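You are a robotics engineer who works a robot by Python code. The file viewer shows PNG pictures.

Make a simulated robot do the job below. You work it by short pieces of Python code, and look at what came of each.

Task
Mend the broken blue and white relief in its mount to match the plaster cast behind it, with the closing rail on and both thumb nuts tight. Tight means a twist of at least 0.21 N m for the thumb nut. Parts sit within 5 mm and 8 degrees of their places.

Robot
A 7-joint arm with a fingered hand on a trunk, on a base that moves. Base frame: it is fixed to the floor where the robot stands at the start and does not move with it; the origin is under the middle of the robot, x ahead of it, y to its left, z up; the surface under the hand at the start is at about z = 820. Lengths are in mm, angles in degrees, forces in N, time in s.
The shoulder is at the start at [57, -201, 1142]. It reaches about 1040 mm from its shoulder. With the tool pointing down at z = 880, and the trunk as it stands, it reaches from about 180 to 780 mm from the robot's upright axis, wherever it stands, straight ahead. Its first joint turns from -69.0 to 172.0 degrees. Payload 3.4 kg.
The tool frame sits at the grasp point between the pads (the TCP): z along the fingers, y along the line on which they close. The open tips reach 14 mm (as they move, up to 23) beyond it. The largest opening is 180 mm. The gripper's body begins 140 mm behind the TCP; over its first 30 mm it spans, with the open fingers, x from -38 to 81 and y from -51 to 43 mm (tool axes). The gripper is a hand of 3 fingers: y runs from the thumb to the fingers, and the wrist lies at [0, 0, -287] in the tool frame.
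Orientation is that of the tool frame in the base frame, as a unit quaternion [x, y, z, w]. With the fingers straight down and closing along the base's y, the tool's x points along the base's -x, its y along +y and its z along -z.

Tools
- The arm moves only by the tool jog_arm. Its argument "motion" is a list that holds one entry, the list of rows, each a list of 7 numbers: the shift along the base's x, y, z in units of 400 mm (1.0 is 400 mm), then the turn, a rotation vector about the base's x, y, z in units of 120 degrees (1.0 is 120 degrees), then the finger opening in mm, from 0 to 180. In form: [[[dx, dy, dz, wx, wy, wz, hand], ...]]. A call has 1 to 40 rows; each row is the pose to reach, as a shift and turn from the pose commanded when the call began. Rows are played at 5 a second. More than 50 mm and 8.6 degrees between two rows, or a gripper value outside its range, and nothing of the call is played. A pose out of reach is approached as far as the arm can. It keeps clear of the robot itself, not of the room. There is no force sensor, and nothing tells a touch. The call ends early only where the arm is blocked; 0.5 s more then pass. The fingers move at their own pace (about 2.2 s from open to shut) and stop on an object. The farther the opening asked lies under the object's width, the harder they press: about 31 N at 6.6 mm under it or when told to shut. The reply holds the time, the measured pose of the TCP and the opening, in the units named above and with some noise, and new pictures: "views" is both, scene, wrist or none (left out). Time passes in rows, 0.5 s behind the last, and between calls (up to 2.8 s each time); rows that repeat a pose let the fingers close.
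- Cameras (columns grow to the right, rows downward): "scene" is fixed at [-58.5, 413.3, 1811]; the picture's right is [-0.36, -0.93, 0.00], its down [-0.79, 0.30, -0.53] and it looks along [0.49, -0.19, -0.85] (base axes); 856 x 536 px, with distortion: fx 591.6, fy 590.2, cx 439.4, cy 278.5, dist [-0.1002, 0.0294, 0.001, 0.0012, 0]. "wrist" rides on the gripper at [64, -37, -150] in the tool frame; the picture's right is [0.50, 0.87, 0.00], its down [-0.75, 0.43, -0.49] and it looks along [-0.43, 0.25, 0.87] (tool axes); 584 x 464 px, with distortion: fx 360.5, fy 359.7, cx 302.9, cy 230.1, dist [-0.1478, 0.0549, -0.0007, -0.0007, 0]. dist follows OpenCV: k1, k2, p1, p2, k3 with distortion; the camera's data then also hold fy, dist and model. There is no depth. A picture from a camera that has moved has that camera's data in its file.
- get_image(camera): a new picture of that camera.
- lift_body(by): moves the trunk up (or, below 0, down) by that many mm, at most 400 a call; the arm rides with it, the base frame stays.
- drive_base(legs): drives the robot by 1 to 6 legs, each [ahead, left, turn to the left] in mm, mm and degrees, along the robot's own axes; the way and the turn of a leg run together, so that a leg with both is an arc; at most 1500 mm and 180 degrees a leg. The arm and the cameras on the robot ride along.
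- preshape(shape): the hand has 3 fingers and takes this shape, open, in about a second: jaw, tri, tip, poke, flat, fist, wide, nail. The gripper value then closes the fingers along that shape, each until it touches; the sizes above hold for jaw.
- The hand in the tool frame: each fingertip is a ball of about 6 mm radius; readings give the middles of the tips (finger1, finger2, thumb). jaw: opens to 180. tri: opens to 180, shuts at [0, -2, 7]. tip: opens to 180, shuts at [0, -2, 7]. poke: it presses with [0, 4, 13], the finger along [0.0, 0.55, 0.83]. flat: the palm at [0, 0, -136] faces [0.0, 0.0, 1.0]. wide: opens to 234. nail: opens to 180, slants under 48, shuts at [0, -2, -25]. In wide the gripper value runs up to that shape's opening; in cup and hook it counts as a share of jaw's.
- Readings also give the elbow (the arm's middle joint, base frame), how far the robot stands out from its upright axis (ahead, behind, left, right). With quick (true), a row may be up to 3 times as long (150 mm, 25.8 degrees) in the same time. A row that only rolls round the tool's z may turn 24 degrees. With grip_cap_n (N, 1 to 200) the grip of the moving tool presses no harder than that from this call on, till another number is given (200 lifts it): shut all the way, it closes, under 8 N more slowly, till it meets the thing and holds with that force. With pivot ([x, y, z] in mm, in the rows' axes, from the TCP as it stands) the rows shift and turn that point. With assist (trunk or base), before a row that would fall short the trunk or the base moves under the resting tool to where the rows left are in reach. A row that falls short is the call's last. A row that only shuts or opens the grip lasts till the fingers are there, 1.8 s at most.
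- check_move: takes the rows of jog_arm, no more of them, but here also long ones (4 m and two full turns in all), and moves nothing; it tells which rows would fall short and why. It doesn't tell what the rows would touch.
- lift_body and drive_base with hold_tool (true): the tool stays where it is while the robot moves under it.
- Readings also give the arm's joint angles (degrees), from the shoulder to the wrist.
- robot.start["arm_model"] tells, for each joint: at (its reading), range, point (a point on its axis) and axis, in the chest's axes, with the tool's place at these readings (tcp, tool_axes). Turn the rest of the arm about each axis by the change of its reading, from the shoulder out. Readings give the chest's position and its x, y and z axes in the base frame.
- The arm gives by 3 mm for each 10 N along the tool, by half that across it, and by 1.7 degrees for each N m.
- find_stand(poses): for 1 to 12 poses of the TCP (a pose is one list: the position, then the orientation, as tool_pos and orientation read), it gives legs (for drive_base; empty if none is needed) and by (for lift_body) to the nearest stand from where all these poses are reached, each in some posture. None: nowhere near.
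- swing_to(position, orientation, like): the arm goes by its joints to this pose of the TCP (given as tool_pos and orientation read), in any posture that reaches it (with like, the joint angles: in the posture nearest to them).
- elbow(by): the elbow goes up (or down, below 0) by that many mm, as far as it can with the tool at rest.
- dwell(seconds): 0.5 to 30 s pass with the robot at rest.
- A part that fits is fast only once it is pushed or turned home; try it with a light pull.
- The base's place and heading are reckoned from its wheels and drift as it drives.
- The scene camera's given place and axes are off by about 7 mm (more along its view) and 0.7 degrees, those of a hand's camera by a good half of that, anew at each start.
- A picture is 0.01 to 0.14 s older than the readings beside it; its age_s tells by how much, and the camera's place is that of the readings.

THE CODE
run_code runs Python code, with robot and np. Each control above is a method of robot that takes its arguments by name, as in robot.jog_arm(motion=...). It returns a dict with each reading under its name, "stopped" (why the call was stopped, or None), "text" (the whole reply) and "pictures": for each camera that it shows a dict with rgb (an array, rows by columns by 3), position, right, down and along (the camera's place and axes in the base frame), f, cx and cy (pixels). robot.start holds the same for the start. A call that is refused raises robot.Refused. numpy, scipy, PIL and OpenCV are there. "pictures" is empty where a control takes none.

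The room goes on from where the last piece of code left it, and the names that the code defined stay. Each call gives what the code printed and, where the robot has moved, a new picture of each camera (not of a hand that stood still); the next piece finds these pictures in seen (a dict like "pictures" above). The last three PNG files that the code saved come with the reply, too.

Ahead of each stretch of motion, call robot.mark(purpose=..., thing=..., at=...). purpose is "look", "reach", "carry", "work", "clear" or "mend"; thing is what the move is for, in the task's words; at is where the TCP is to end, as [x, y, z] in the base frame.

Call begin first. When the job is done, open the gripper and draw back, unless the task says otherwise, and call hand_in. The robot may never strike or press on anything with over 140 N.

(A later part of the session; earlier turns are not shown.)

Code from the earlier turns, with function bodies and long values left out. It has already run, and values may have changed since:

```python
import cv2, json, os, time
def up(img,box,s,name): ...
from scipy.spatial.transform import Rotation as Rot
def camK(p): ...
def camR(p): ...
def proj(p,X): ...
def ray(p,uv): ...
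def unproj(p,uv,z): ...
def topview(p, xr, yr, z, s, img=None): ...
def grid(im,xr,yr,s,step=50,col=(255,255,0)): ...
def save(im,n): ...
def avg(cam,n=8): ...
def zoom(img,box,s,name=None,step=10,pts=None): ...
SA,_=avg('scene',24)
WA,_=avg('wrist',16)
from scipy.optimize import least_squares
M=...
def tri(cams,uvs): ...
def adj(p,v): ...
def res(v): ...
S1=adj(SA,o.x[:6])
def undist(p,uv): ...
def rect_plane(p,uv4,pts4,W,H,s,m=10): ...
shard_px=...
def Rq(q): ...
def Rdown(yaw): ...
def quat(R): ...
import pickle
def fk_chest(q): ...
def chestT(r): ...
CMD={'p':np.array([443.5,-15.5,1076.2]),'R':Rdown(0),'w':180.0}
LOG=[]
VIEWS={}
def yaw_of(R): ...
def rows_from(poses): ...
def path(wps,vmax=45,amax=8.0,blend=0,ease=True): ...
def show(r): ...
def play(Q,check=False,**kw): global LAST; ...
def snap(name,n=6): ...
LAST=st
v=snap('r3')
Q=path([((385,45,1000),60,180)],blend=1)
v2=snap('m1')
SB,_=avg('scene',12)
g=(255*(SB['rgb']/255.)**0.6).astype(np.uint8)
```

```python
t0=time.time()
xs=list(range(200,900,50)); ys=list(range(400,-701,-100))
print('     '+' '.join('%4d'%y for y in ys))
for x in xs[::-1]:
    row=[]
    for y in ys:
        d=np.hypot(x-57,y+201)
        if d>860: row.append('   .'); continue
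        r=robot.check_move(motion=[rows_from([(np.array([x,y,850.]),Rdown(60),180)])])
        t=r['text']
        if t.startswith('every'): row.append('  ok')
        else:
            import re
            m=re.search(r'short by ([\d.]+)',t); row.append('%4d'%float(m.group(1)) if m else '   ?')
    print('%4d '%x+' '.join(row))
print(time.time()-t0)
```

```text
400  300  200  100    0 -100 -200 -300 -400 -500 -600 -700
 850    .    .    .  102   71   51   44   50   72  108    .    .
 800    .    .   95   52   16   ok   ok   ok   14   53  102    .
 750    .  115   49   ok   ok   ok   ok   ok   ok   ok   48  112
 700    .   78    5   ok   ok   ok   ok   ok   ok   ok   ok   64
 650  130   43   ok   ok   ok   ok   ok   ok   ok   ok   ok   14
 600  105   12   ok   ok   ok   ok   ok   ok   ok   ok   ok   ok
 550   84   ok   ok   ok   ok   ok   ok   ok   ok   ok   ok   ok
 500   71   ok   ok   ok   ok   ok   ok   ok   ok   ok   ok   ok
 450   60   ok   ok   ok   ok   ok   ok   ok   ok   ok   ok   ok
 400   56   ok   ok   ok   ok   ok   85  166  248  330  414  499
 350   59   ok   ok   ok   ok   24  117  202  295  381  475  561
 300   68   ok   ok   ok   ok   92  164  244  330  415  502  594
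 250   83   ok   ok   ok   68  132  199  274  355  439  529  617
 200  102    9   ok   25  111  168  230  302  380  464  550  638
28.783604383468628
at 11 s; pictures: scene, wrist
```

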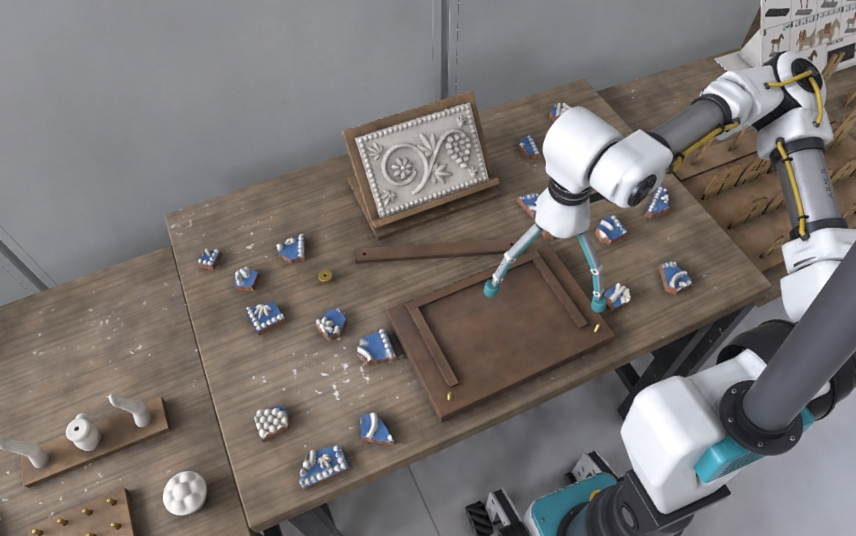

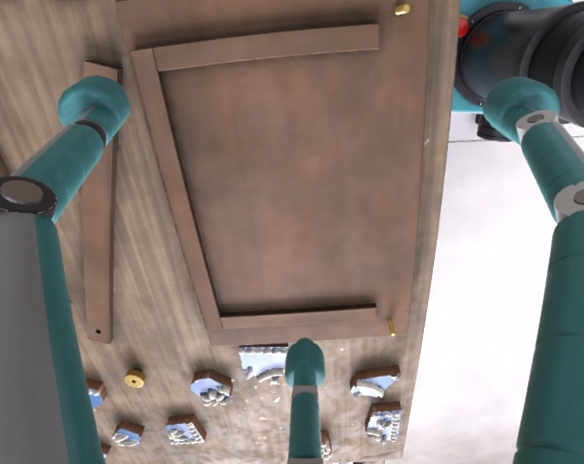

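```python
CAM_T=np.array([63.5,-37.0,-150.5])
CAM_R=camR(WA)@Rdown(0)   # rows: camera axes in tool axes (refined below)
def tool_from_cam(v):
    R=camR(v).T@CAM_R
    return v['position']-R@CAM_T,R
for n,v in VIEWS.items():
    p,R=tool_from_cam(v); print(n,p.round(1),v['read']['tool_pos'],np.degrees(Rot.from_matrix(R@Rq(v['read']['orientation']).T).as_rotvec()).round(2))
def drive(legs,**kw):
    global LAST
    b0=np.array(LAST['robot x, y, heading'])
    r=robot.drive_base(legs=legs,**kw); LOG.append(r); LAST=r; show(r)
    b1=np.array(r['robot x, y, heading'])
    if not kw.get('hold_tool'):
        dh=b1[2]-b0[2]; Rz=Rot.from_euler('z',dh,degrees=True).as_matrix()
        CMD['p']=Rz@(CMD['p']-np.r_[b0[:2],0])+np.r_[b1[:2],0]; CMD['yaw']+=dh; CMD['R']=Rdown(CMD['yaw'])
    return r
robot.mark(purpose='look',thing='shards of the relief on the left',at=[385,315,1000])
r=drive([[0,270,0]]); print(r['text']); print(CMD)
v=snap('l1'); zoom(v['rgb'],(0,0,584,464),2,'a.png',step=20); print(r['pictures']['scene']['position'])
```

```text
w0 [ 443.1  -14.9 1076.7] [443.5, -15.5, 1076.2] [0. 0. 0.]
r1 [ 557.6 -204.6  975.2] [557.3, -203.9, 973.3] [-0.03  0.01 -0.07]
r2 [ 759.4 -212.1  945.3] [759.1, -212.2, 945.8] [-0.02 -0.    0.16]
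r3 [ 397.2 -222.7  950.7] [398.8, -222.3, 950.8] [-0.1  -0.06 -0.09]
m1 [ 385.    47.6 1001.7] [385.7, 48.0, 1002.1] [ 0.05 -0.25  0.  ]
t 13.1 pos [385.8, 316.5, 1001.6] yaw 59.7 tilt 0.3 w 179.7 q [114.1, 21.9, -78.8, 128.8, 113.4, -93.3, -40.8] stop None base [-0.3, 269.8, -0.2]
time_s: 13.1
tool_pos: [385.8, 316.5, 1001.6]
orientation: [-0.498, 0.867, 0.002, -0.002]
width: 179.7
shape: jaw
fingertips: [[83.1, 47.8, 7.0], [-83.4, 48.1, 7.3], [0.6, -95.3, 7.0]]
joint angles: [114.1, 21.9, -78.8, 128.8, 113.4, -93.3, -40.8]
elbow: [408.0, -45.9, 1258.3]
trunk travel left (down, up): [-251.0, 291.0]
robot x, y, heading: [-0.3, 269.8, -0.2]
stands out: [490.0, 261.0, 261.0, 390.0]
chest position: [41.5, 268.2, 1145.6]
chest axes: [[0.992, -0.0031, -0.1258], [0.0035, 1.0, 0.0024], [0.1258, -0.0028, 0.9921]]
{'p': array([ 386.5,  318.8, 1000. ]), 'R': array([[-0.5      , -0.8660254,  0.       ],
       [-0.8660254,  0.5      ,  0.       ],
       [ 0.       ,  0.       , -1.       ]]), 'w': 179.99999999999994, 'yaw': np.float64(60.0)}
[ -58.5  413.3 1811. ]
at 13 s; pictures: scene, wrist, a.png
```

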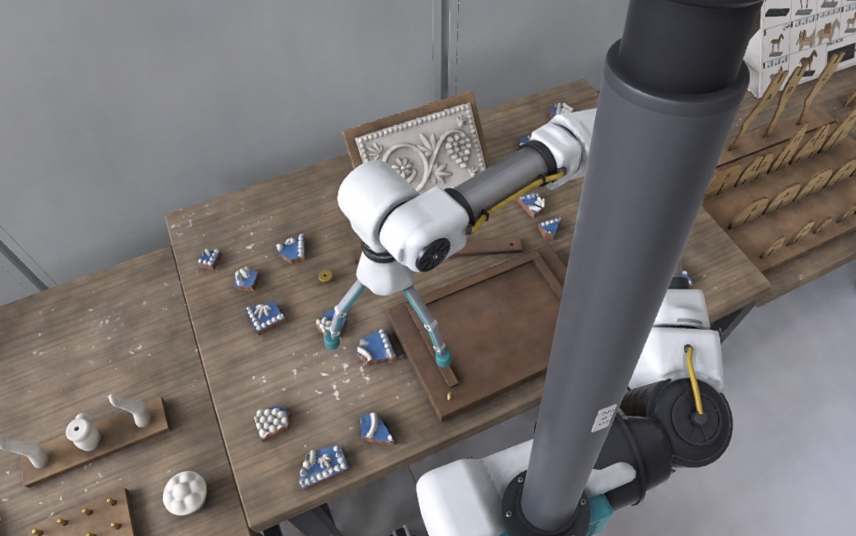

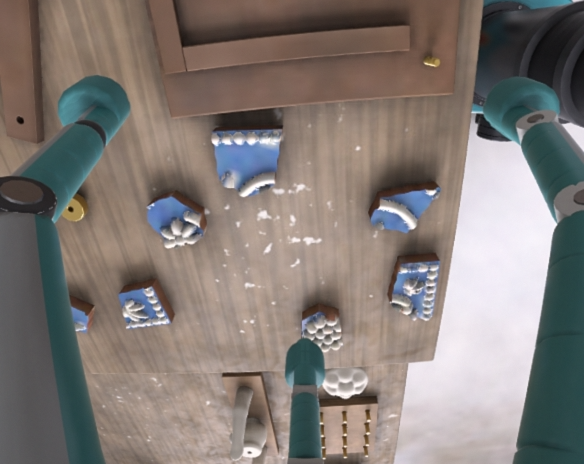

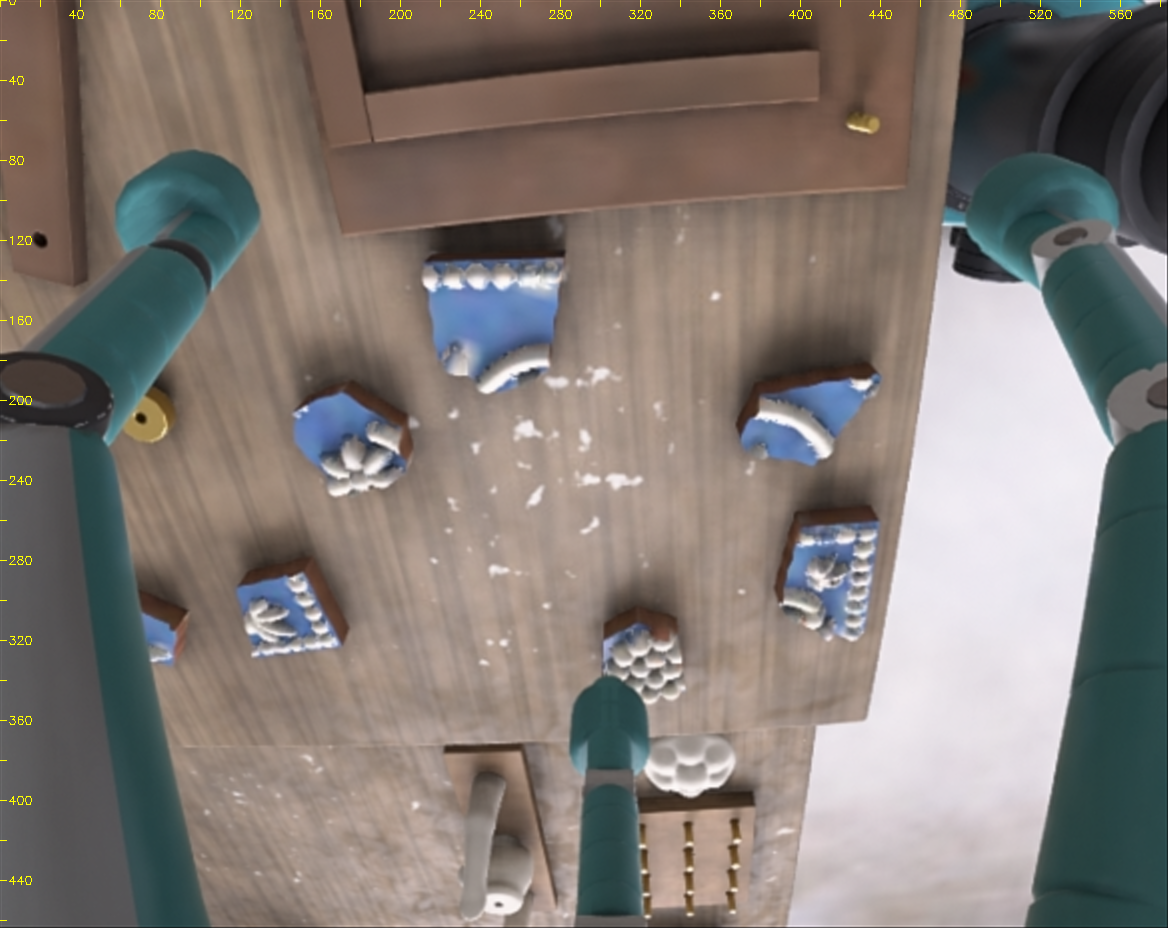

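```python
sts=[('l2',(315,470,945),60),('l3',(530,430,950),35),('l4',(660,470,945),15)]
print(play(path([(p,y,180) for n,p,y in sts],blend=0),check=True)['text'][:200])
for (n,p,y),f in zip(sts,'abc'):
    Q=path([(p,y,180)],blend=1)
    c=play(Q,check=True)['text']
    if not c.startswith('every'): print(c); break
    robot.mark(purpose='look',thing='shards of the relief on the left',at=list(p))
    play(Q); v=snap(n); zoom(v['rgb'],(0,0,584,464),2,f+'.png',step=20)
```

```text
every row is in reach
fingertips at the last pose, as now bent (base frame): [[566.0, 494.0, 939.0], [727.0, 536.0, 939.0], [683.0, 376.0, 938.0]]
t 14.9 pos [312.3, 469.4, 947.0] yaw 59.7 tilt 0.2 w 179.7 q [111.4, -3.0, -84.4, 120.4, 105.0, -86.7, -26.2] stop None base [0.6, 270.0, -0.2]
   joints allow a turn about the tool's z of [240.0, -150.0]
t 17.4 pos [528.5, 429.0, 951.8] yaw 34.9 tilt 0.2 w 179.7 q [109.7, 3.8, -89.2, 94.6, 102.8, -90.6, -34.2] stop None base [0.7, 270.1, -0.2]
   joints allow a turn about the tool's z of [240.0, -130.0]
t 19.5 pos [657.9, 468.7, 945.2] yaw 14.6 tilt 0.3 w 179.7 q [106.3, -13.6, -90.7, 51.3, 99.2, -93.4, -39.7] stop None base [0.7, 270.1, -0.2]
   joints allow a turn about the tool's z of [220.0, -130.0]
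at 20 s; pictures: scene, wrist, a.png, b.png, c.png
```

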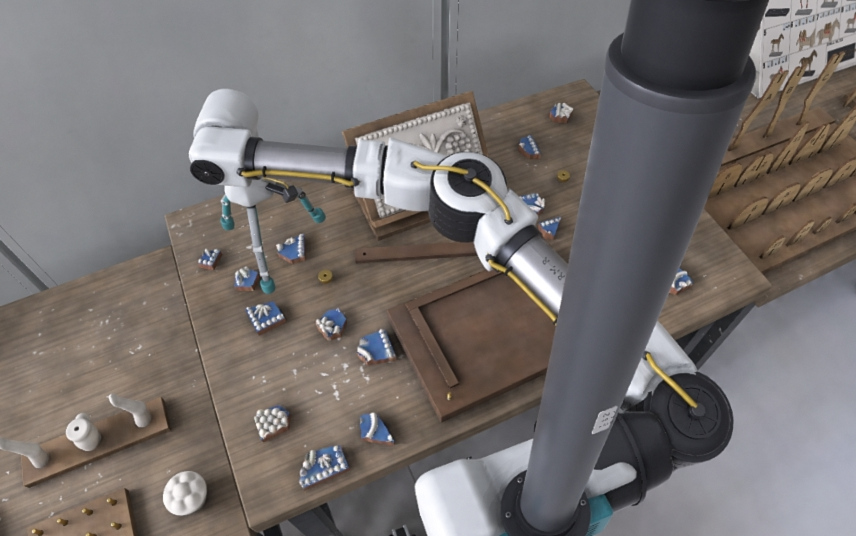

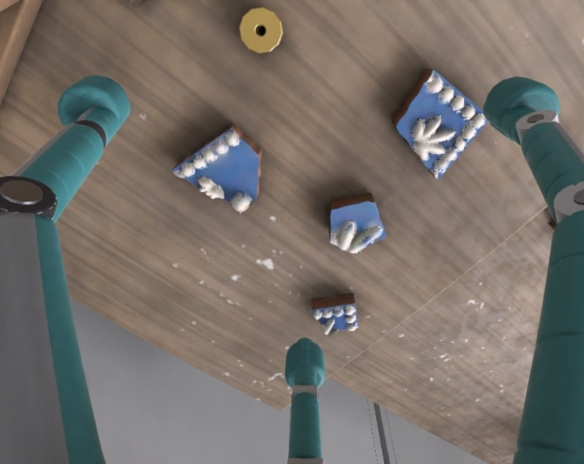

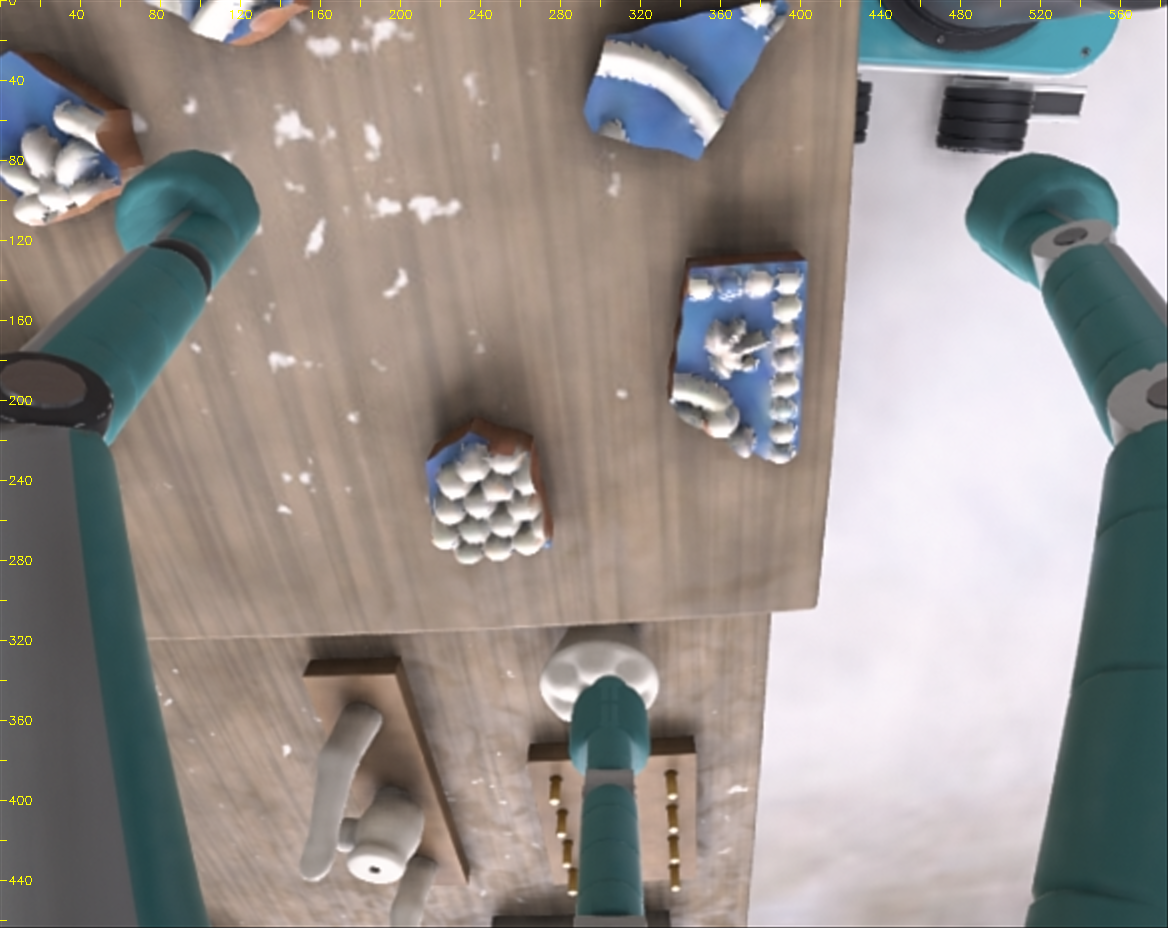

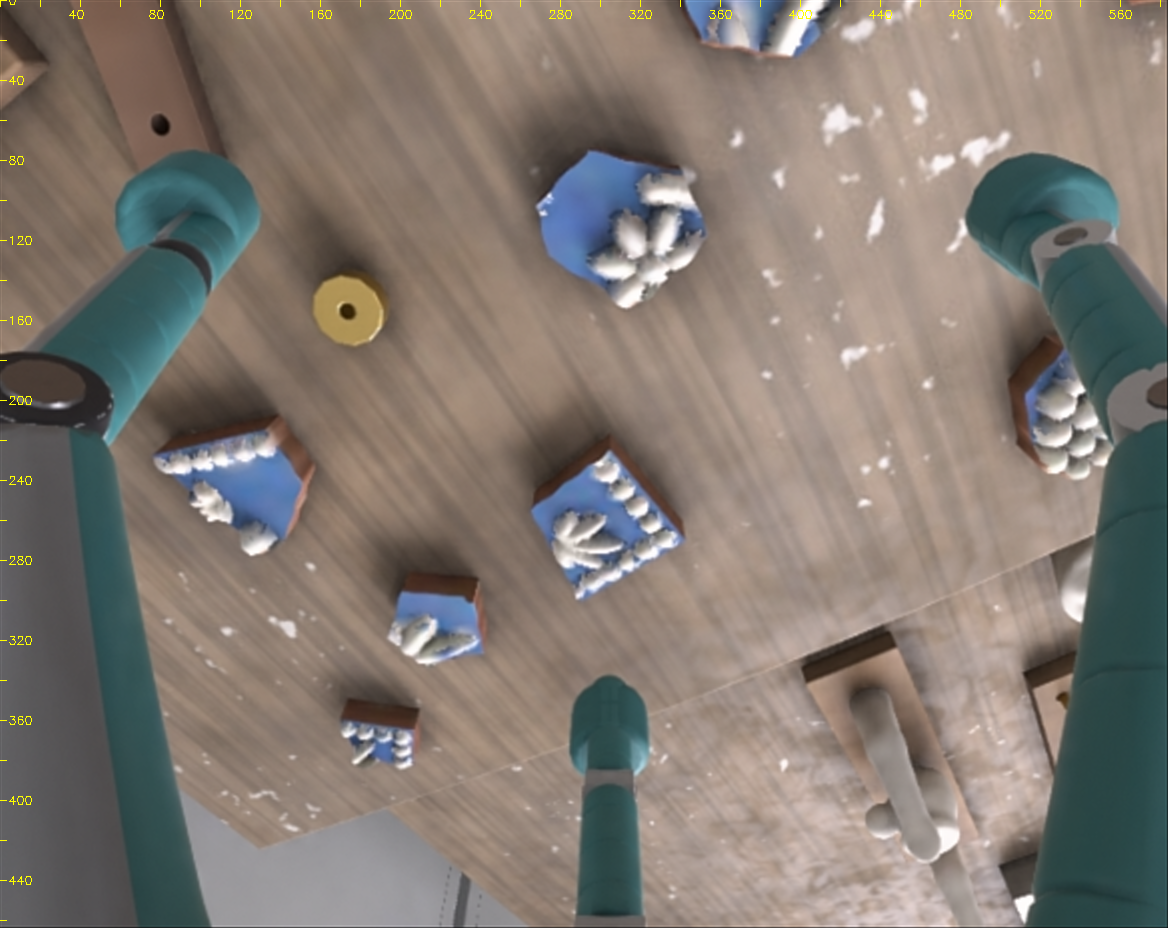

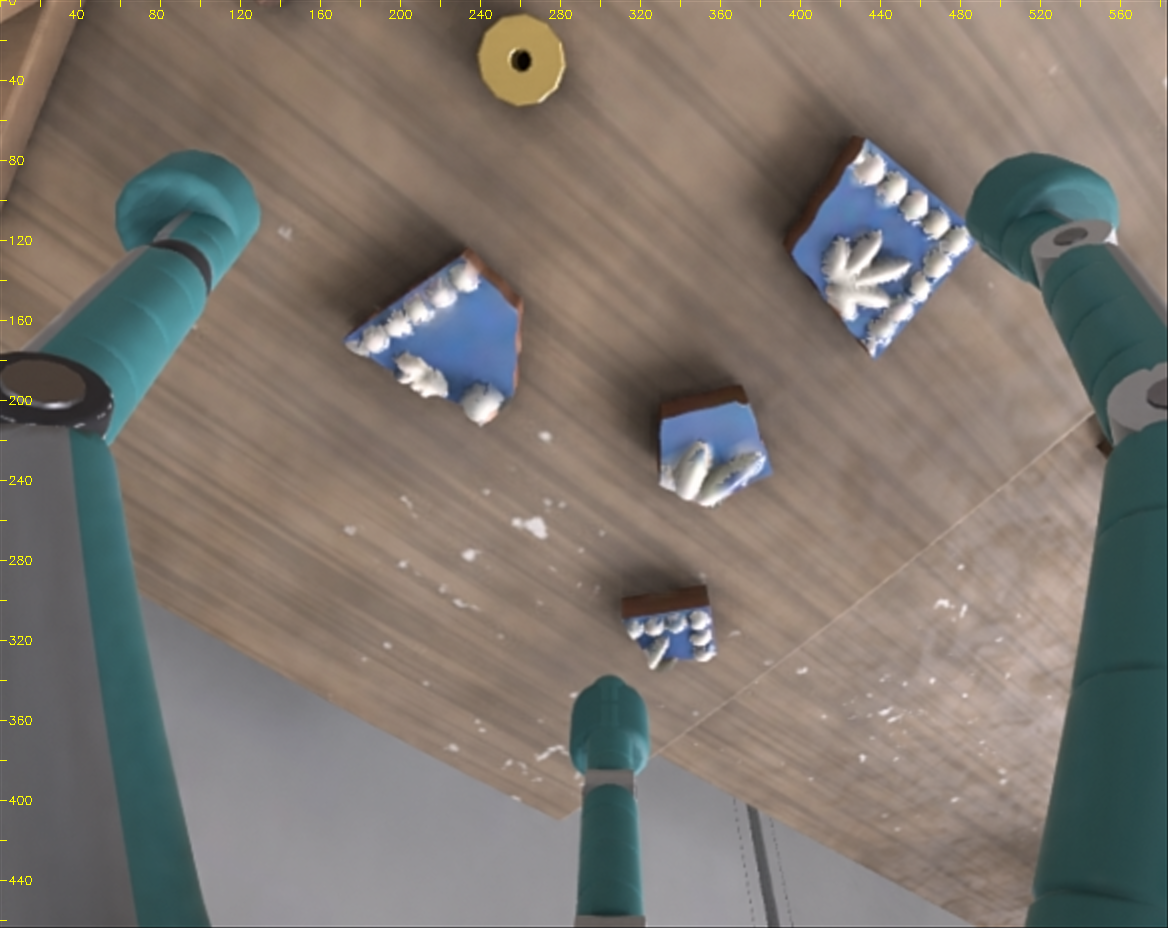

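```python
pickle.dump((VIEWS,SA,SB),open('views.pkl','wb'))
OBS={} # name -> {view:(u,v)}
def ob(view,s,**pts):
    for k,p in pts.items(): OBS.setdefault(k,{})[view]=np.array(p,float)/s
for k,(a,b) in M.items():
    if k in('easTR',): continue
    OBS.setdefault(k,{})['S']=np.array(a); OBS[k]['w0']=np.array(b)
ob('w0',2.5,oFR=(666,438),t1=(256,629),t2=(286,663))
ob('r1',2,nutR=(656,559),t1=(681,610),t2=(716,630),t3=(731,616),t4=(831,744),tFR=(340,859))
ob('r2',2,nutR=(711,114),t1=(740,249),t2=(790,286),t3=(812,262),t4=(939,504),tFR=(268,706))
ob('r3',2,holeR=(305,705),mFR=(338,643),mNR=(830,614),studR=(788,697),inR=(413,729),oFR=(365,707),eRo=(745,688),t5=(819,753))
ob('m1',2,holeL=(196,662),nutL=(266,762),inR=(318,142),inL=(440,634),oFR=(262,101),oFL=(415,659),eRi=(757,96),eRo=(757,47),eLi=(751,615),eLo=(751,637),mFL=(424,690),mNL=(815,666),studR=(810,17),studL=(786,667),t5=(853,284),t6=(683,698))
ob('l1',2,holeL=(40,240),nutL=(140,418),inL=(364,94),oFL=(328,148),mFL=(343,235),mNL=(908,185),eLi=(818,50),eLo=(818,100),studL=(872,124),t6=(715,295),t7=(741,591),t8=(546,606),t9=(484,662),t10=(454,413),t11=(590,525))
ob('l2',2,t7=(622,394),t8=(353,417),t9=(285,510),t10=(191,105),t11=(396,283))
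ob('l3',2,holeL=(161,124),nutL=(348,311),t8=(928,384),t9=(865,503),t10=(737,137),t12=(311,567),t13=(227,631))
ob('l4',2,nutL=(521,60),t12=(545,436),t13=(470,555))
OBS['t6']['S']=np.array([310+435/5,220+885/5]); OBS['t7']['S']=np.array([220+297/3.5,380+229/3.5]); OBS['t5']['S']=np.array([310+1210/5,220+790/5])
OBS['mNL']['S']=np.array([310+657/5,220+990/5]); OBS['mNR']['S']=np.array([310+1522/5,220+575/5])
STAND={n:(1 if n[0]=='l' else 0) for n in VIEWS}
def he(v,h):
    # apply hand-eye correction h (shift, rotvec deg; in camera axes)
    o=dict(v); R=camR(v); o['position']=v['position']+R.T@h[:3]
    o['right'],o['down'],o['along']=Rot.from_rotvec(np.radians(h[3:6])).as_matrix()@R; return o
def world(v,b,c=(0,270,0)):
    o=dict(v); Rz=Rot.from_euler('z',b[2],degrees=True).as_matrix(); c=np.array(c,float)
    o['position']=Rz@(v['position']-c)+c+np.r_[b[:2],0]; o['right'],o['down'],o['along']=camR(v)@Rz.T; return o
def run_ba(sig_p=0.5,sig_r=0.06,verbose=True):
    vn=list(VIEWS); pn=[k for k in OBS if len(OBS[k])>1]
    X0=np.array([tri([(S1 if v=='S' else VIEWS[v]) for v in OBS[k]],list(OBS[k].values())) for k in pn])
    nv=len(vn); x0=np.r_[np.zeros(15),825,np.zeros(6*nv),X0.ravel()]
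    def cams(x):
        C={'S':adj(SA,x[9:15])}
        for i,n in enumerate(vn):
            c=he(VIEWS[n],x[:6])
            if STAND[n]==1: c=world(c,x[6:9])
            C[n]=adj(c,x[16+6*i:22+6*i])
        return C
    idx={v:[i for i,k in enumerate(pn) if v in OBS[k]] for v in vn+['S']}
    uv={v:np.array([OBS[pn[i]][v] for i in idx[v]]) for v in idx}
    groups=[['inR','inL','oFR','oFL','eRi','eRo','eLi','eLo'],['mFL','mFR','mNL','mNR'],['holeL','holeR'],['nutL','nutR'],['studL','studR']]
    ti=[i for i,k in enumerate(pn) if k[0]=='t']
    def res(x):
        C=cams(x); X=x[16+6*nv:].reshape(-1,3); r=[]
        for v in idx:
            if idx[v]: r.append(((proj(C[v],X[idx[v]])-uv[v])/0.4).ravel())
        r.append((X[ti,2]-x[15])/0.3)
        for g in groups:
            z=X[[pn.index(k) for k in g if k in pn],2]; r.append((z-z.mean())/0.2)
        r+= [x[:3]/3,x[3:6]/0.35,x[6:8]/8,x[8:9]/0.7,x[9:12]/8,x[12:15]/0.7,(x[16:16+6*nv].reshape(-1,6)/np.r_[[sig_p]*3,[sig_r]*3]).ravel()]
        return np.concatenate(r)
    o=least_squares(res,x0,loss='soft_l1',f_scale=2,x_scale='jac'); x=o.x; C=cams(x); X=dict(zip(pn,x[16+6*nv:].reshape(-1,3)))
    sd=np.sqrt(np.diag(np.linalg.inv(o.jac.T@o.jac)))
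    if verbose:
        print('cost',o.cost,len(o.fun)-len(x)); print('he',x[:6].round(2),sd[:6].round(2)); print('base',x[6:9].round(2),sd[6:9].round(2)); print('scene',x[9:15].round(2)); print('ztab',x[15].round(2),sd[15].round(2))
        for i,n in enumerate(vn): print(n,x[16+6*i:22+6*i].round(2))
        for k in pn:
            e={v:round(float(np.linalg.norm(proj(C[v],X[k])-OBS[k][v])),1) for v in OBS[k]}
            if k[:2]!='ta' or max(e.values())>1.2: print(k,X[k].round(1),e)
    return x,C,X
BAx,C,PX=run_ba()
```

```text
cost 42.24978750275229 116
he [-1.6  -0.19  0.58 -0.36  0.1   0.26] [0.75 1.53 2.51 0.08 0.09 0.1 ]
base [ 0.26 -1.35 -0.16] [1.04 1.48 0.11]
scene [ 0.46  1.02  4.85 -0.69 -0.92 -0.02]
ztab 822.61 2.97
w0 [ 0.12 -0.12 -0.17 -0.02  0.    0.01]
r1 [-0.17  0.35 -0.18  0.01  0.02  0.03]
r2 [-0.09 -0.45 -0.   -0.02  0.01 -0.02]
r3 [ 0.21  0.14  0.28  0.04 -0.01 -0.01]
m1 [-0.08  0.06  0.2  -0.    0.03  0.01]
l1 [-0.34 -0.56  0.05 -0.02  0.01 -0.02]
l2 [ 0.14 -0.28 -0.05 -0.02 -0.01 -0.01]
l3 [ 0.17  1.24 -0.22  0.04 -0.01  0.04]
l4 [ 0.02 -0.02  0.08  0.   -0.01 -0.02]
holeL [649.4 300.7 834.1] {'S': 0.2, 'w0': 0.5, 'm1': 0.1, 'l1': 0.3, 'l3': 0.2}
holeR [565.1   9.1 834.1] {'S': 0.4, 'w0': 0.3, 'r3': 0.2}
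nutL [623.2 390.1 840.3] {'S': 0.2, 'w0': 0.1, 'm1': 0.2, 'l1': 0.0, 'l3': 0.2, 'l4': 0.1}
nutR [ 697.2 -180.5  840.3] {'S': 0.4, 'w0': 0.3, 'r1': 0.3, 'r2': 0.1}
mFL [496.3 301.  850.9] {'S': 0.2, 'w0': 0.1, 'm1': 0.4, 'l1': 0.4}
mFR [527.4 -55.5 851. ] {'S': 0.6, 'w0': 0.7, 'r3': 0.4}
inL [477.2 246.4 859.7] {'S': 0.9, 'w0': 0.7, 'm1': 0.3, 'l1': 0.2}
inR [498.2  -3.7 859.6] {'S': 0.3, 'w0': 1.0, 'r3': 1.6, 'm1': 0.3}
castTR [ 823.7    3.5 1000.6] {'S': 0.2, 'w0': 0.1}
oFR [518.4 -19.7 859.6] {'w0': 0.3, 'r3': 0.3, 'm1': 0.4}
t1 [ 745.7 -164.1  822.6] {'w0': 0.4, 'r1': 0.3, 'r2': 0.2}
t2 [ 759.8 -143.3  822.6] {'w0': 0.2, 'r1': 0.3, 'r2': 0.1}
t3 [ 750.1 -135.8  822.6] {'r1': 0.1, 'r2': 0.1}
t4 [860.  -59.7 822.6] {'r1': 0.3, 'r2': 0.2}
tFR [ 998.2 -404.8  822.6] {'r1': 0.2, 'r2': 0.1}
mNR [295.5 -74.5 850.9] {'r3': 0.0, 'S': 0.1}
studR [316.7 -45.6 874.7] {'r3': 0.5, 'm1': 0.3}
eRo [332.  -35.9 859.7] {'r3': 0.6, 'm1': 0.4}
t5 [270.5  62.8 822.5] {'r3': 0.1, 'm1': 0.1, 'S': 0.2}
oFL [494.2 265.6 859.7] {'m1': 0.4, 'l1': 0.2}
eLi [308.8 232.3 859.7] {'m1': 0.3, 'l1': 0.2}
eLo [307.  249.5 859.6] {'m1': 0.6, 'l1': 0.2}
mNL [263.4 281.2 850.9] {'m1': 0.5, 'l1': 0.1, 'S': 0.7}
studL [290.  256.8 874.7] {'m1': 0.3, 'l1': 0.2}
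t6 [336.1 337.2 822.6] {'m1': 0.1, 'l1': 0.2, 'S': 0.2}
t7 [308.1 514.4 822.6] {'l1': 0.2, 'l2': 0.2, 'S': 0.2}
t8 [423.3 524.6 822.7] {'l1': 0.2, 'l2': 0.2, 'l3': 0.2}
t9 [465.1 572.3 822.6] {'l1': 0.3, 'l2': 0.1, 'l3': 0.1}
t10 [464.6 397.6 822.6] {'l1': 0.2, 'l2': 0.2, 'l3': 0.3}
t11 [396.4 466.3 822.6] {'l1': 0.1, 'l2': 0.1}
t12 [725.1 492.9 822.6] {'l3': 0.2, 'l4': 0.2}
t13 [796.6 509.7 822.6] {'l3': 0.3, 'l4': 0.3}
at 20 s; pictures: none, as the robot has not moved
```

```python
ZT=822.6; ZF=850.9; HE=BAx[:6].copy()
def height(c,bot,top,z0=ZT):
    B=unproj(c,np.array(bot,float),z0)
    zs=np.arange(z0,z0+40,0.1); e=np.linalg.norm(proj(c,np.c_[np.tile(B[:2],(len(zs),1)),zs])-np.array(top),axis=1)
    return round(zs[e.argmin()]-z0,1),round(e.min(),1)
print(height(C['l4'],(707/2,586/2),(709/2,605/2)),height(C['l4'],(622/2,598/2),(622/2,617/2)),height(C['l3'],(421/2,709/2),(415/2,731/2)),height(C['r3'],(297/2,563/2),(288/2,582/2)),height(C['l1'],(871/2,506/2),(878/2,520/2)))
ZS=ZT+14
SB0,_=avg('scene',1)
C['SB']=adj(SB,BAx[9:15])
CEN={k:unproj(C['S'],np.array(uv,float),ZS)[:2] for k,uv in shard_px.items()}
def vis(c,k):
    uv=proj(c,np.r_[CEN[k],ZS]); d=np.r_[CEN[k],ZS]-c['position']
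    return (5<uv[0]<c['rgb'].shape[1]-5 and 5<uv[1]<c['rgb'].shape[0]-5 and d@c['along']>0.5*np.linalg.norm(d)), np.linalg.norm(d)/c['f'], np.degrees(np.arccos(-d[2]/np.linalg.norm(d)))
for k in CEN:
    print(k,CEN[k].round(),[(n,round(vis(c,k)[1],2),round(vis(c,k)[2])) for n,c in C.items() if vis(c,k)[0] and n!='SB'])
```

```text
(np.float64(13.9), np.float64(0.8)) (np.float64(13.9), np.float64(0.3)) (np.float64(16.0), np.float64(0.0)) (np.float64(14.3), np.float64(0.9)) (np.float64(13.5), np.float64(0.4))
A [752. 603.] [('S', np.float64(2.17), 40), ('w0', np.float64(2.36), 63), ('m1', np.float64(2.2), 67), ('l1', np.float64(1.67), 59), ('l3', np.float64(1.22), 53), ('l4', np.float64(0.98), 43)]
B [675. 540.] [('S', np.float64(2.08), 37), ('w0', np.float64(2.13), 60), ('m1', np.float64(1.97), 64), ('l1', np.float64(1.45), 53), ('l3', np.float64(1.02), 43), ('l4', np.float64(0.82), 29)]
C [713. 439.] [('S', np.float64(2.11), 38), ('w0', np.float64(1.97), 57), ('m1', np.float64(1.8), 61), ('l1', np.float64(1.37), 50), ('l3', np.float64(0.97), 41), ('l4', np.float64(0.78), 23)]
D [573. 523.] [('S', np.float64(1.98), 33), ('w0', np.float64(2.0), 57), ('m1', np.float64(1.83), 61), ('l1', np.float64(1.28), 47), ('l2', np.float64(1.08), 48), ('l3', np.float64(0.89), 34), ('l4', np.float64(0.79), 24)]
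E [515. 407.] [('S', np.float64(1.92), 30), ('w0', np.float64(1.72), 51), ('m1', np.float64(1.53), 55), ('l1', np.float64(1.05), 34), ('l2', np.float64(0.91), 38), ('l3', np.float64(0.75), 11)]
F [437. 343.] [('S', np.float64(1.86), 27), ('w0', np.float64(1.55), 46), ('m1', np.float64(1.35), 50), ('l1', np.float64(0.93), 20)]
G [365. 556.] [('S', np.float64(1.82), 24), ('m1', np.float64(1.84), 62), ('l1', np.float64(1.23), 45), ('l2', np.float64(0.86), 33), ('l3', np.float64(0.99), 42)]
H [291. 392.] [('S', np.float64(1.76), 20), ('m1', np.float64(1.48), 54), ('l1', np.float64(1.0), 30), ('l2', np.float64(0.73), 5)]
I [259. 493.] [('S', np.float64(1.74), 18), ('m1', np.float64(1.72), 59), ('l1', np.float64(1.17), 42), ('l2', np.float64(0.79), 24)]
J [ 890. -281.] [('S', np.float64(2.59), 50), ('r1', np.float64(1.4), 55), ('r2', np.float64(0.93), 40)]
K [ 811. -151.] [('S', np.float64(2.41), 47), ('w0', np.float64(1.63), 49), ('r1', np.float64(1.22), 49), ('r2', np.float64(0.82), 28)]
L [646. -75.] [('S', np.float64(2.2), 41), ('w0', np.float64(1.31), 34), ('r1', np.float64(0.99), 36), ('r3', np.float64(1.18), 51)]
M [575. -85.] [('S', np.float64(2.14), 39), ('w0', np.float64(1.21), 27), ('r1', np.float64(0.9), 28), ('r3', np.float64(1.06), 46)]
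N [ 672. -288.] [('S', np.float64(2.38), 46), ('w0', np.float64(1.5), 44), ('r1', np.float64(0.98), 35), ('r2', np.float64(0.75), 16)]
O [ 524. -204.] [('S', np.float64(2.19), 41), ('w0', np.float64(1.23), 28), ('r1', np.float64(0.81), 8), ('r3', np.float64(0.85), 30)]
P [ 554. -340.] [('S', np.float64(2.33), 45), ('r1', np.float64(0.9), 27)]
Q [ 373. -266.] [('S', np.float64(2.14), 39), ('r3', np.float64(0.74), 9)]
R [ 376. -132.] [('S', np.float64(2.03), 35), ('r3', np.float64(0.87), 32)]
at 20 s; pictures: none, as the robot has not moved
```

```python
BEST={'A':['l4','l3','S'],'B':['l4','l3','S'],'C':['l4','l3','S'],'D':['l4','l3','S'],'E':['l3','l2','l1'],'F':['l1','l3','S'],'G':['l2','l3','S'],'H':['l2','l1','S'],'I':['l2','l1','S'],
'J':['r2','r1','S'],'K':['r2','r1','w0'],'L':['r1','w0','r2'],'M':['r1','w0','r3'],'N':['r1','r2','S2'],'O':['r1','r3','S'],'P':['r1','r3','S'],'Q':['r3','S','S2'],'R':['r3','S','w0']}
C['S2']=C['SB']
CEN={k:np.round(v) for k,v in CEN.items()}
def tile(c,cen,z,s=6,h=50,ticks=True,label='',polys=()):
    n=int(2*h*s); a=(np.arange(n)-n/2)/s
    X,Y=np.meshgrid(cen[0]-a,cen[1]-a,indexing='ij')
    uv=proj(c,np.stack([X,Y,np.full_like(X,z)],-1)).astype(np.float32)
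    t=cv2.remap(c['rgb'],uv[...,0],uv[...,1],cv2.INTER_CUBIC)
    if ticks:
        for u in range(-40,41,10):
            p=int(n/2+u*s); cv2.line(t,(p,0),(p,6),(255,255,0),1); cv2.line(t,(0,p),(6,p),(255,255,0),1)
    for P,col in polys:
        q=np.c_[n/2+(cen[1]-P[:,1])*s,n/2+(cen[0]-P[:,0])*s]
        cv2.polylines(t,[np.round(q*16).astype(np.int32)],True,col,1,cv2.LINE_AA,4)
    cv2.putText(t,label,(8,26),0,0.7,(255,255,0),2)
    return t
def sheet(ks,name,polys=None,s=5):
    save(np.vstack([np.hstack([tile(C[v],CEN[k],ZS,s=s,label=k+' '+v,polys=polys(k) if polys else ()) for v in BEST[k]]) for k in ks]),name)
sheet('ABC','a.png'); sheet('DEF','b.png'); sheet('GHI','c.png')
```

```text
at 20 s; pictures: a.png, b.png, c.png
```

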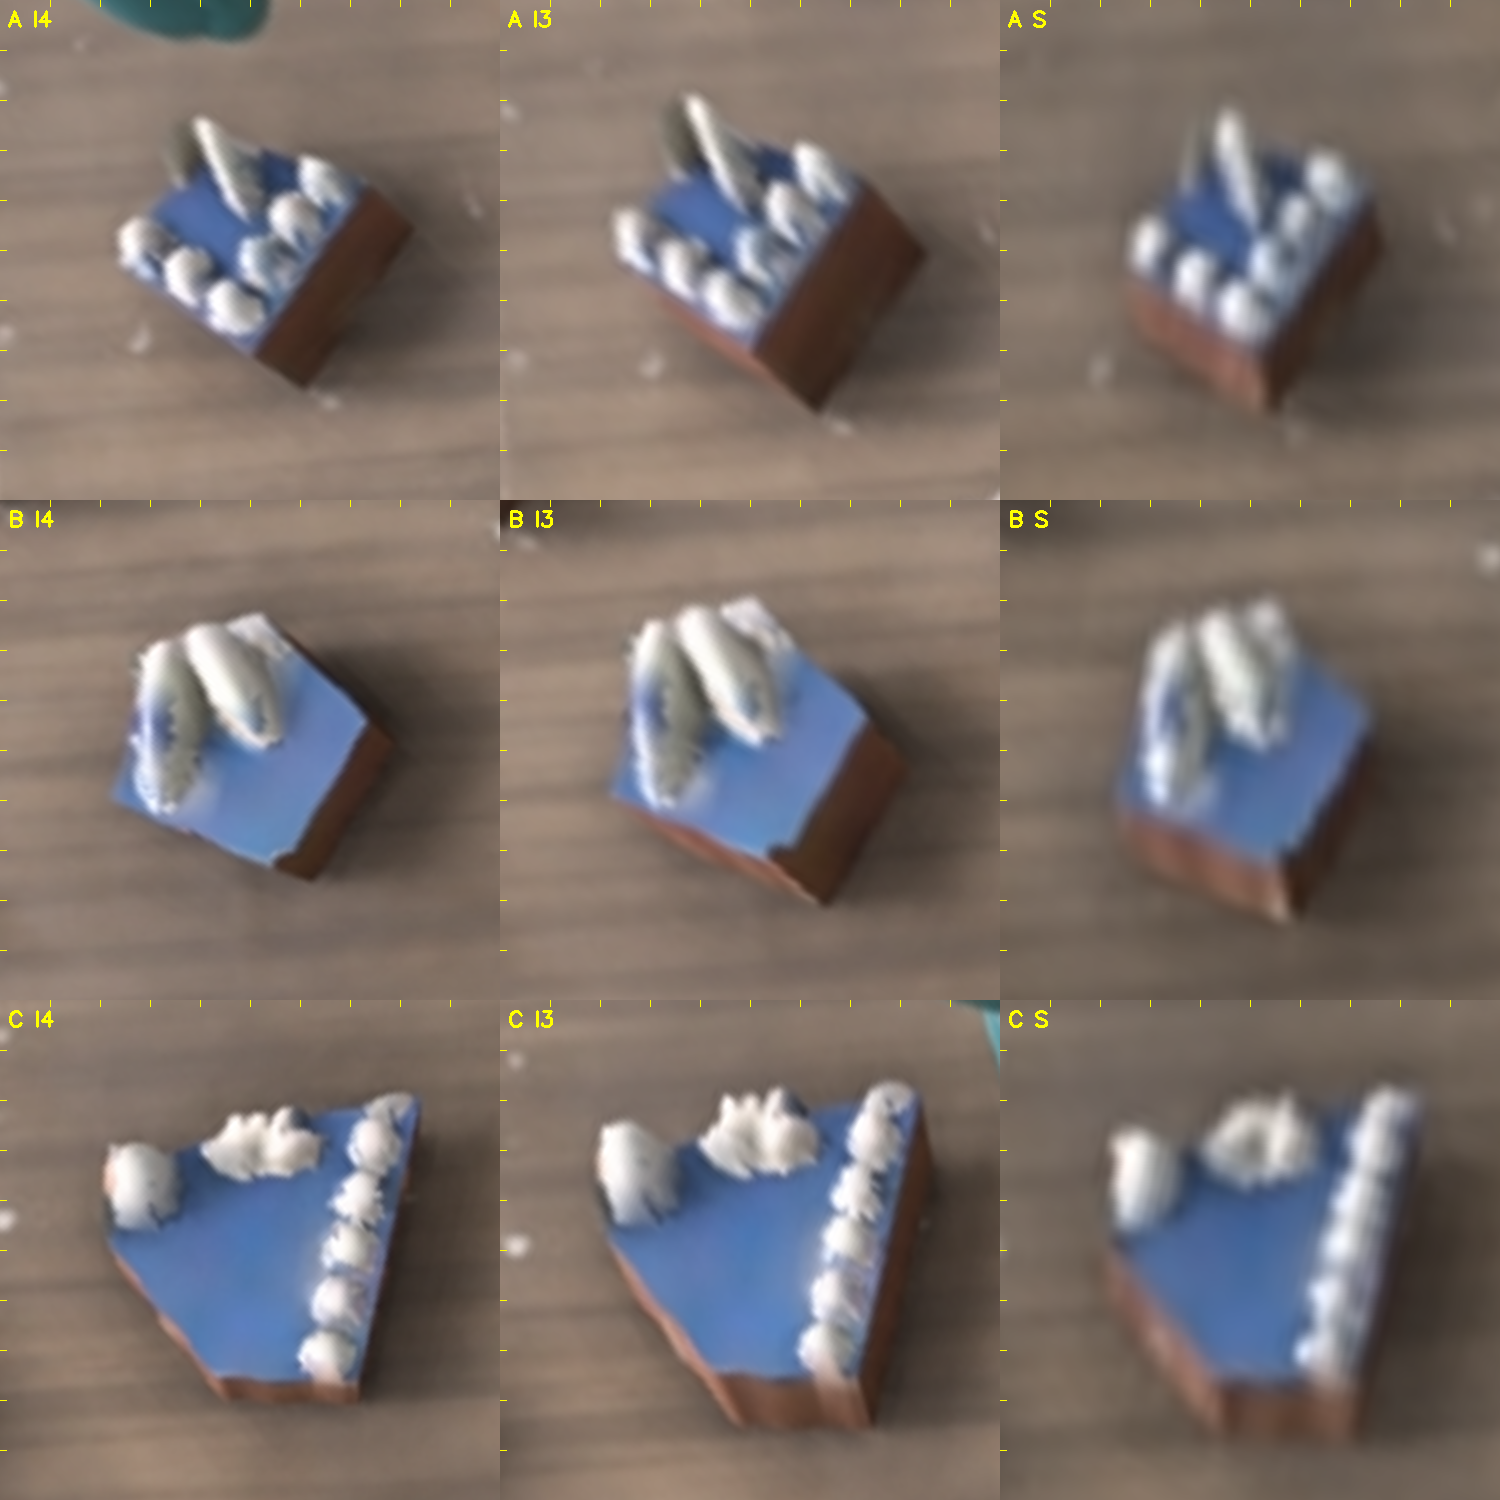

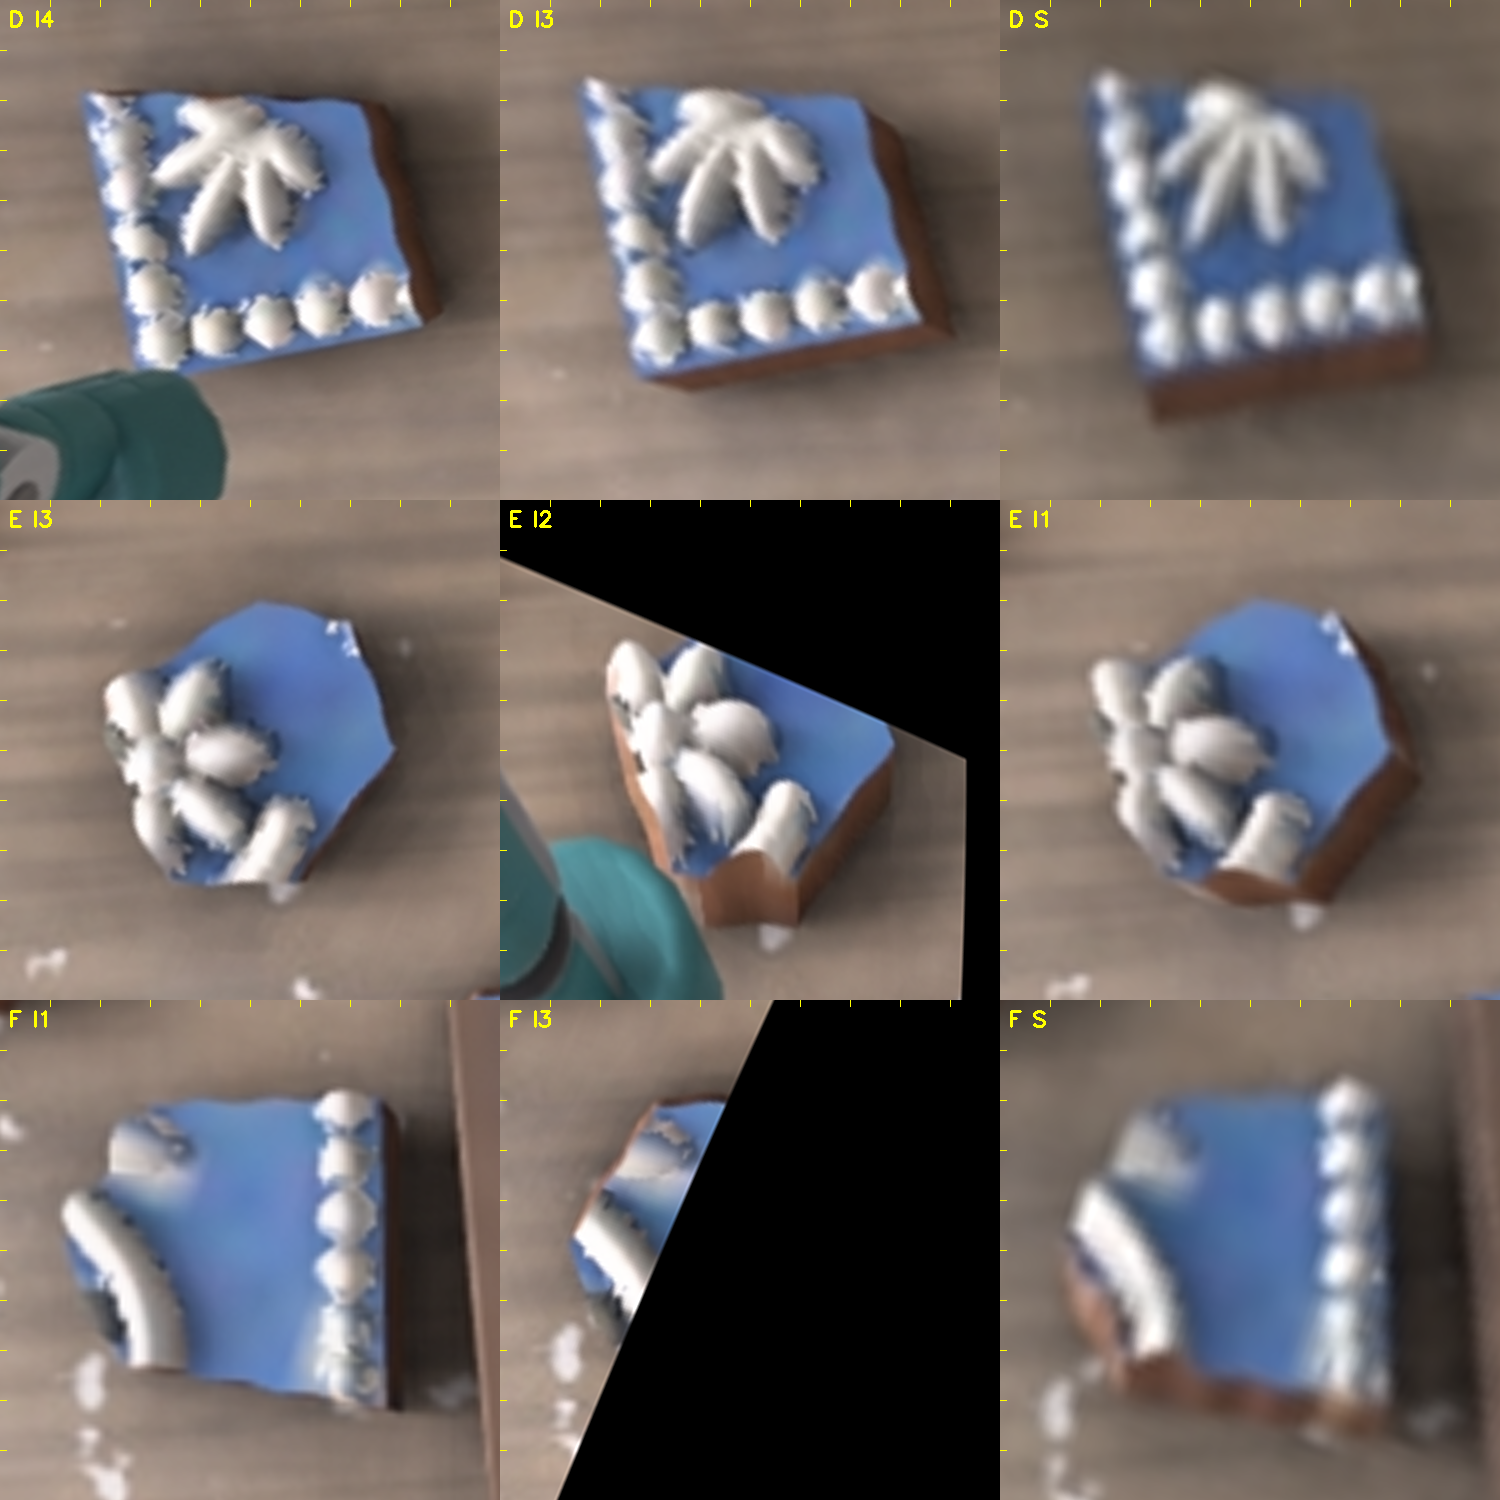

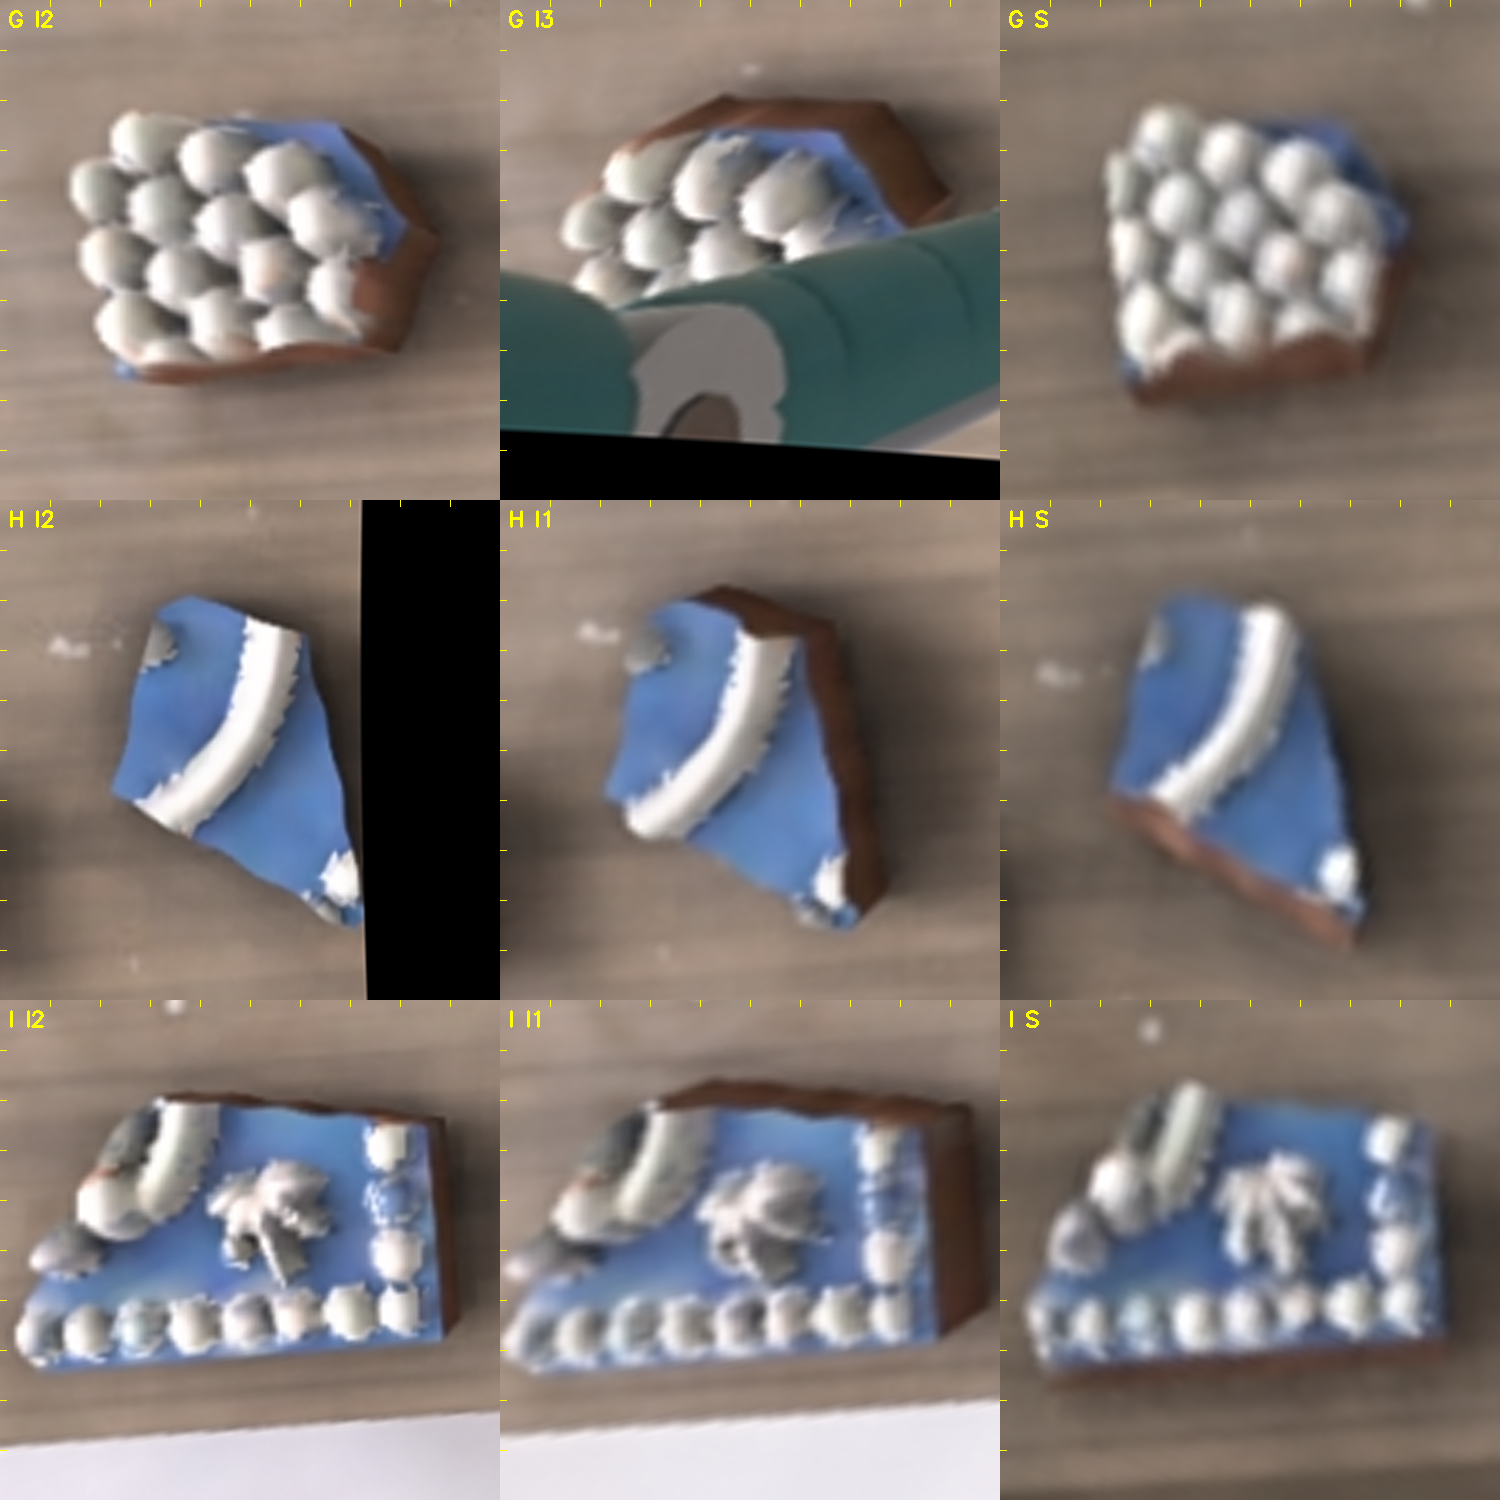

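```python
sheet('JKL','a.png'); sheet('MNO','b.png'); sheet('PQR','c.png')
```

```text
at 20 s; pictures: a.png, b.png, c.png
```

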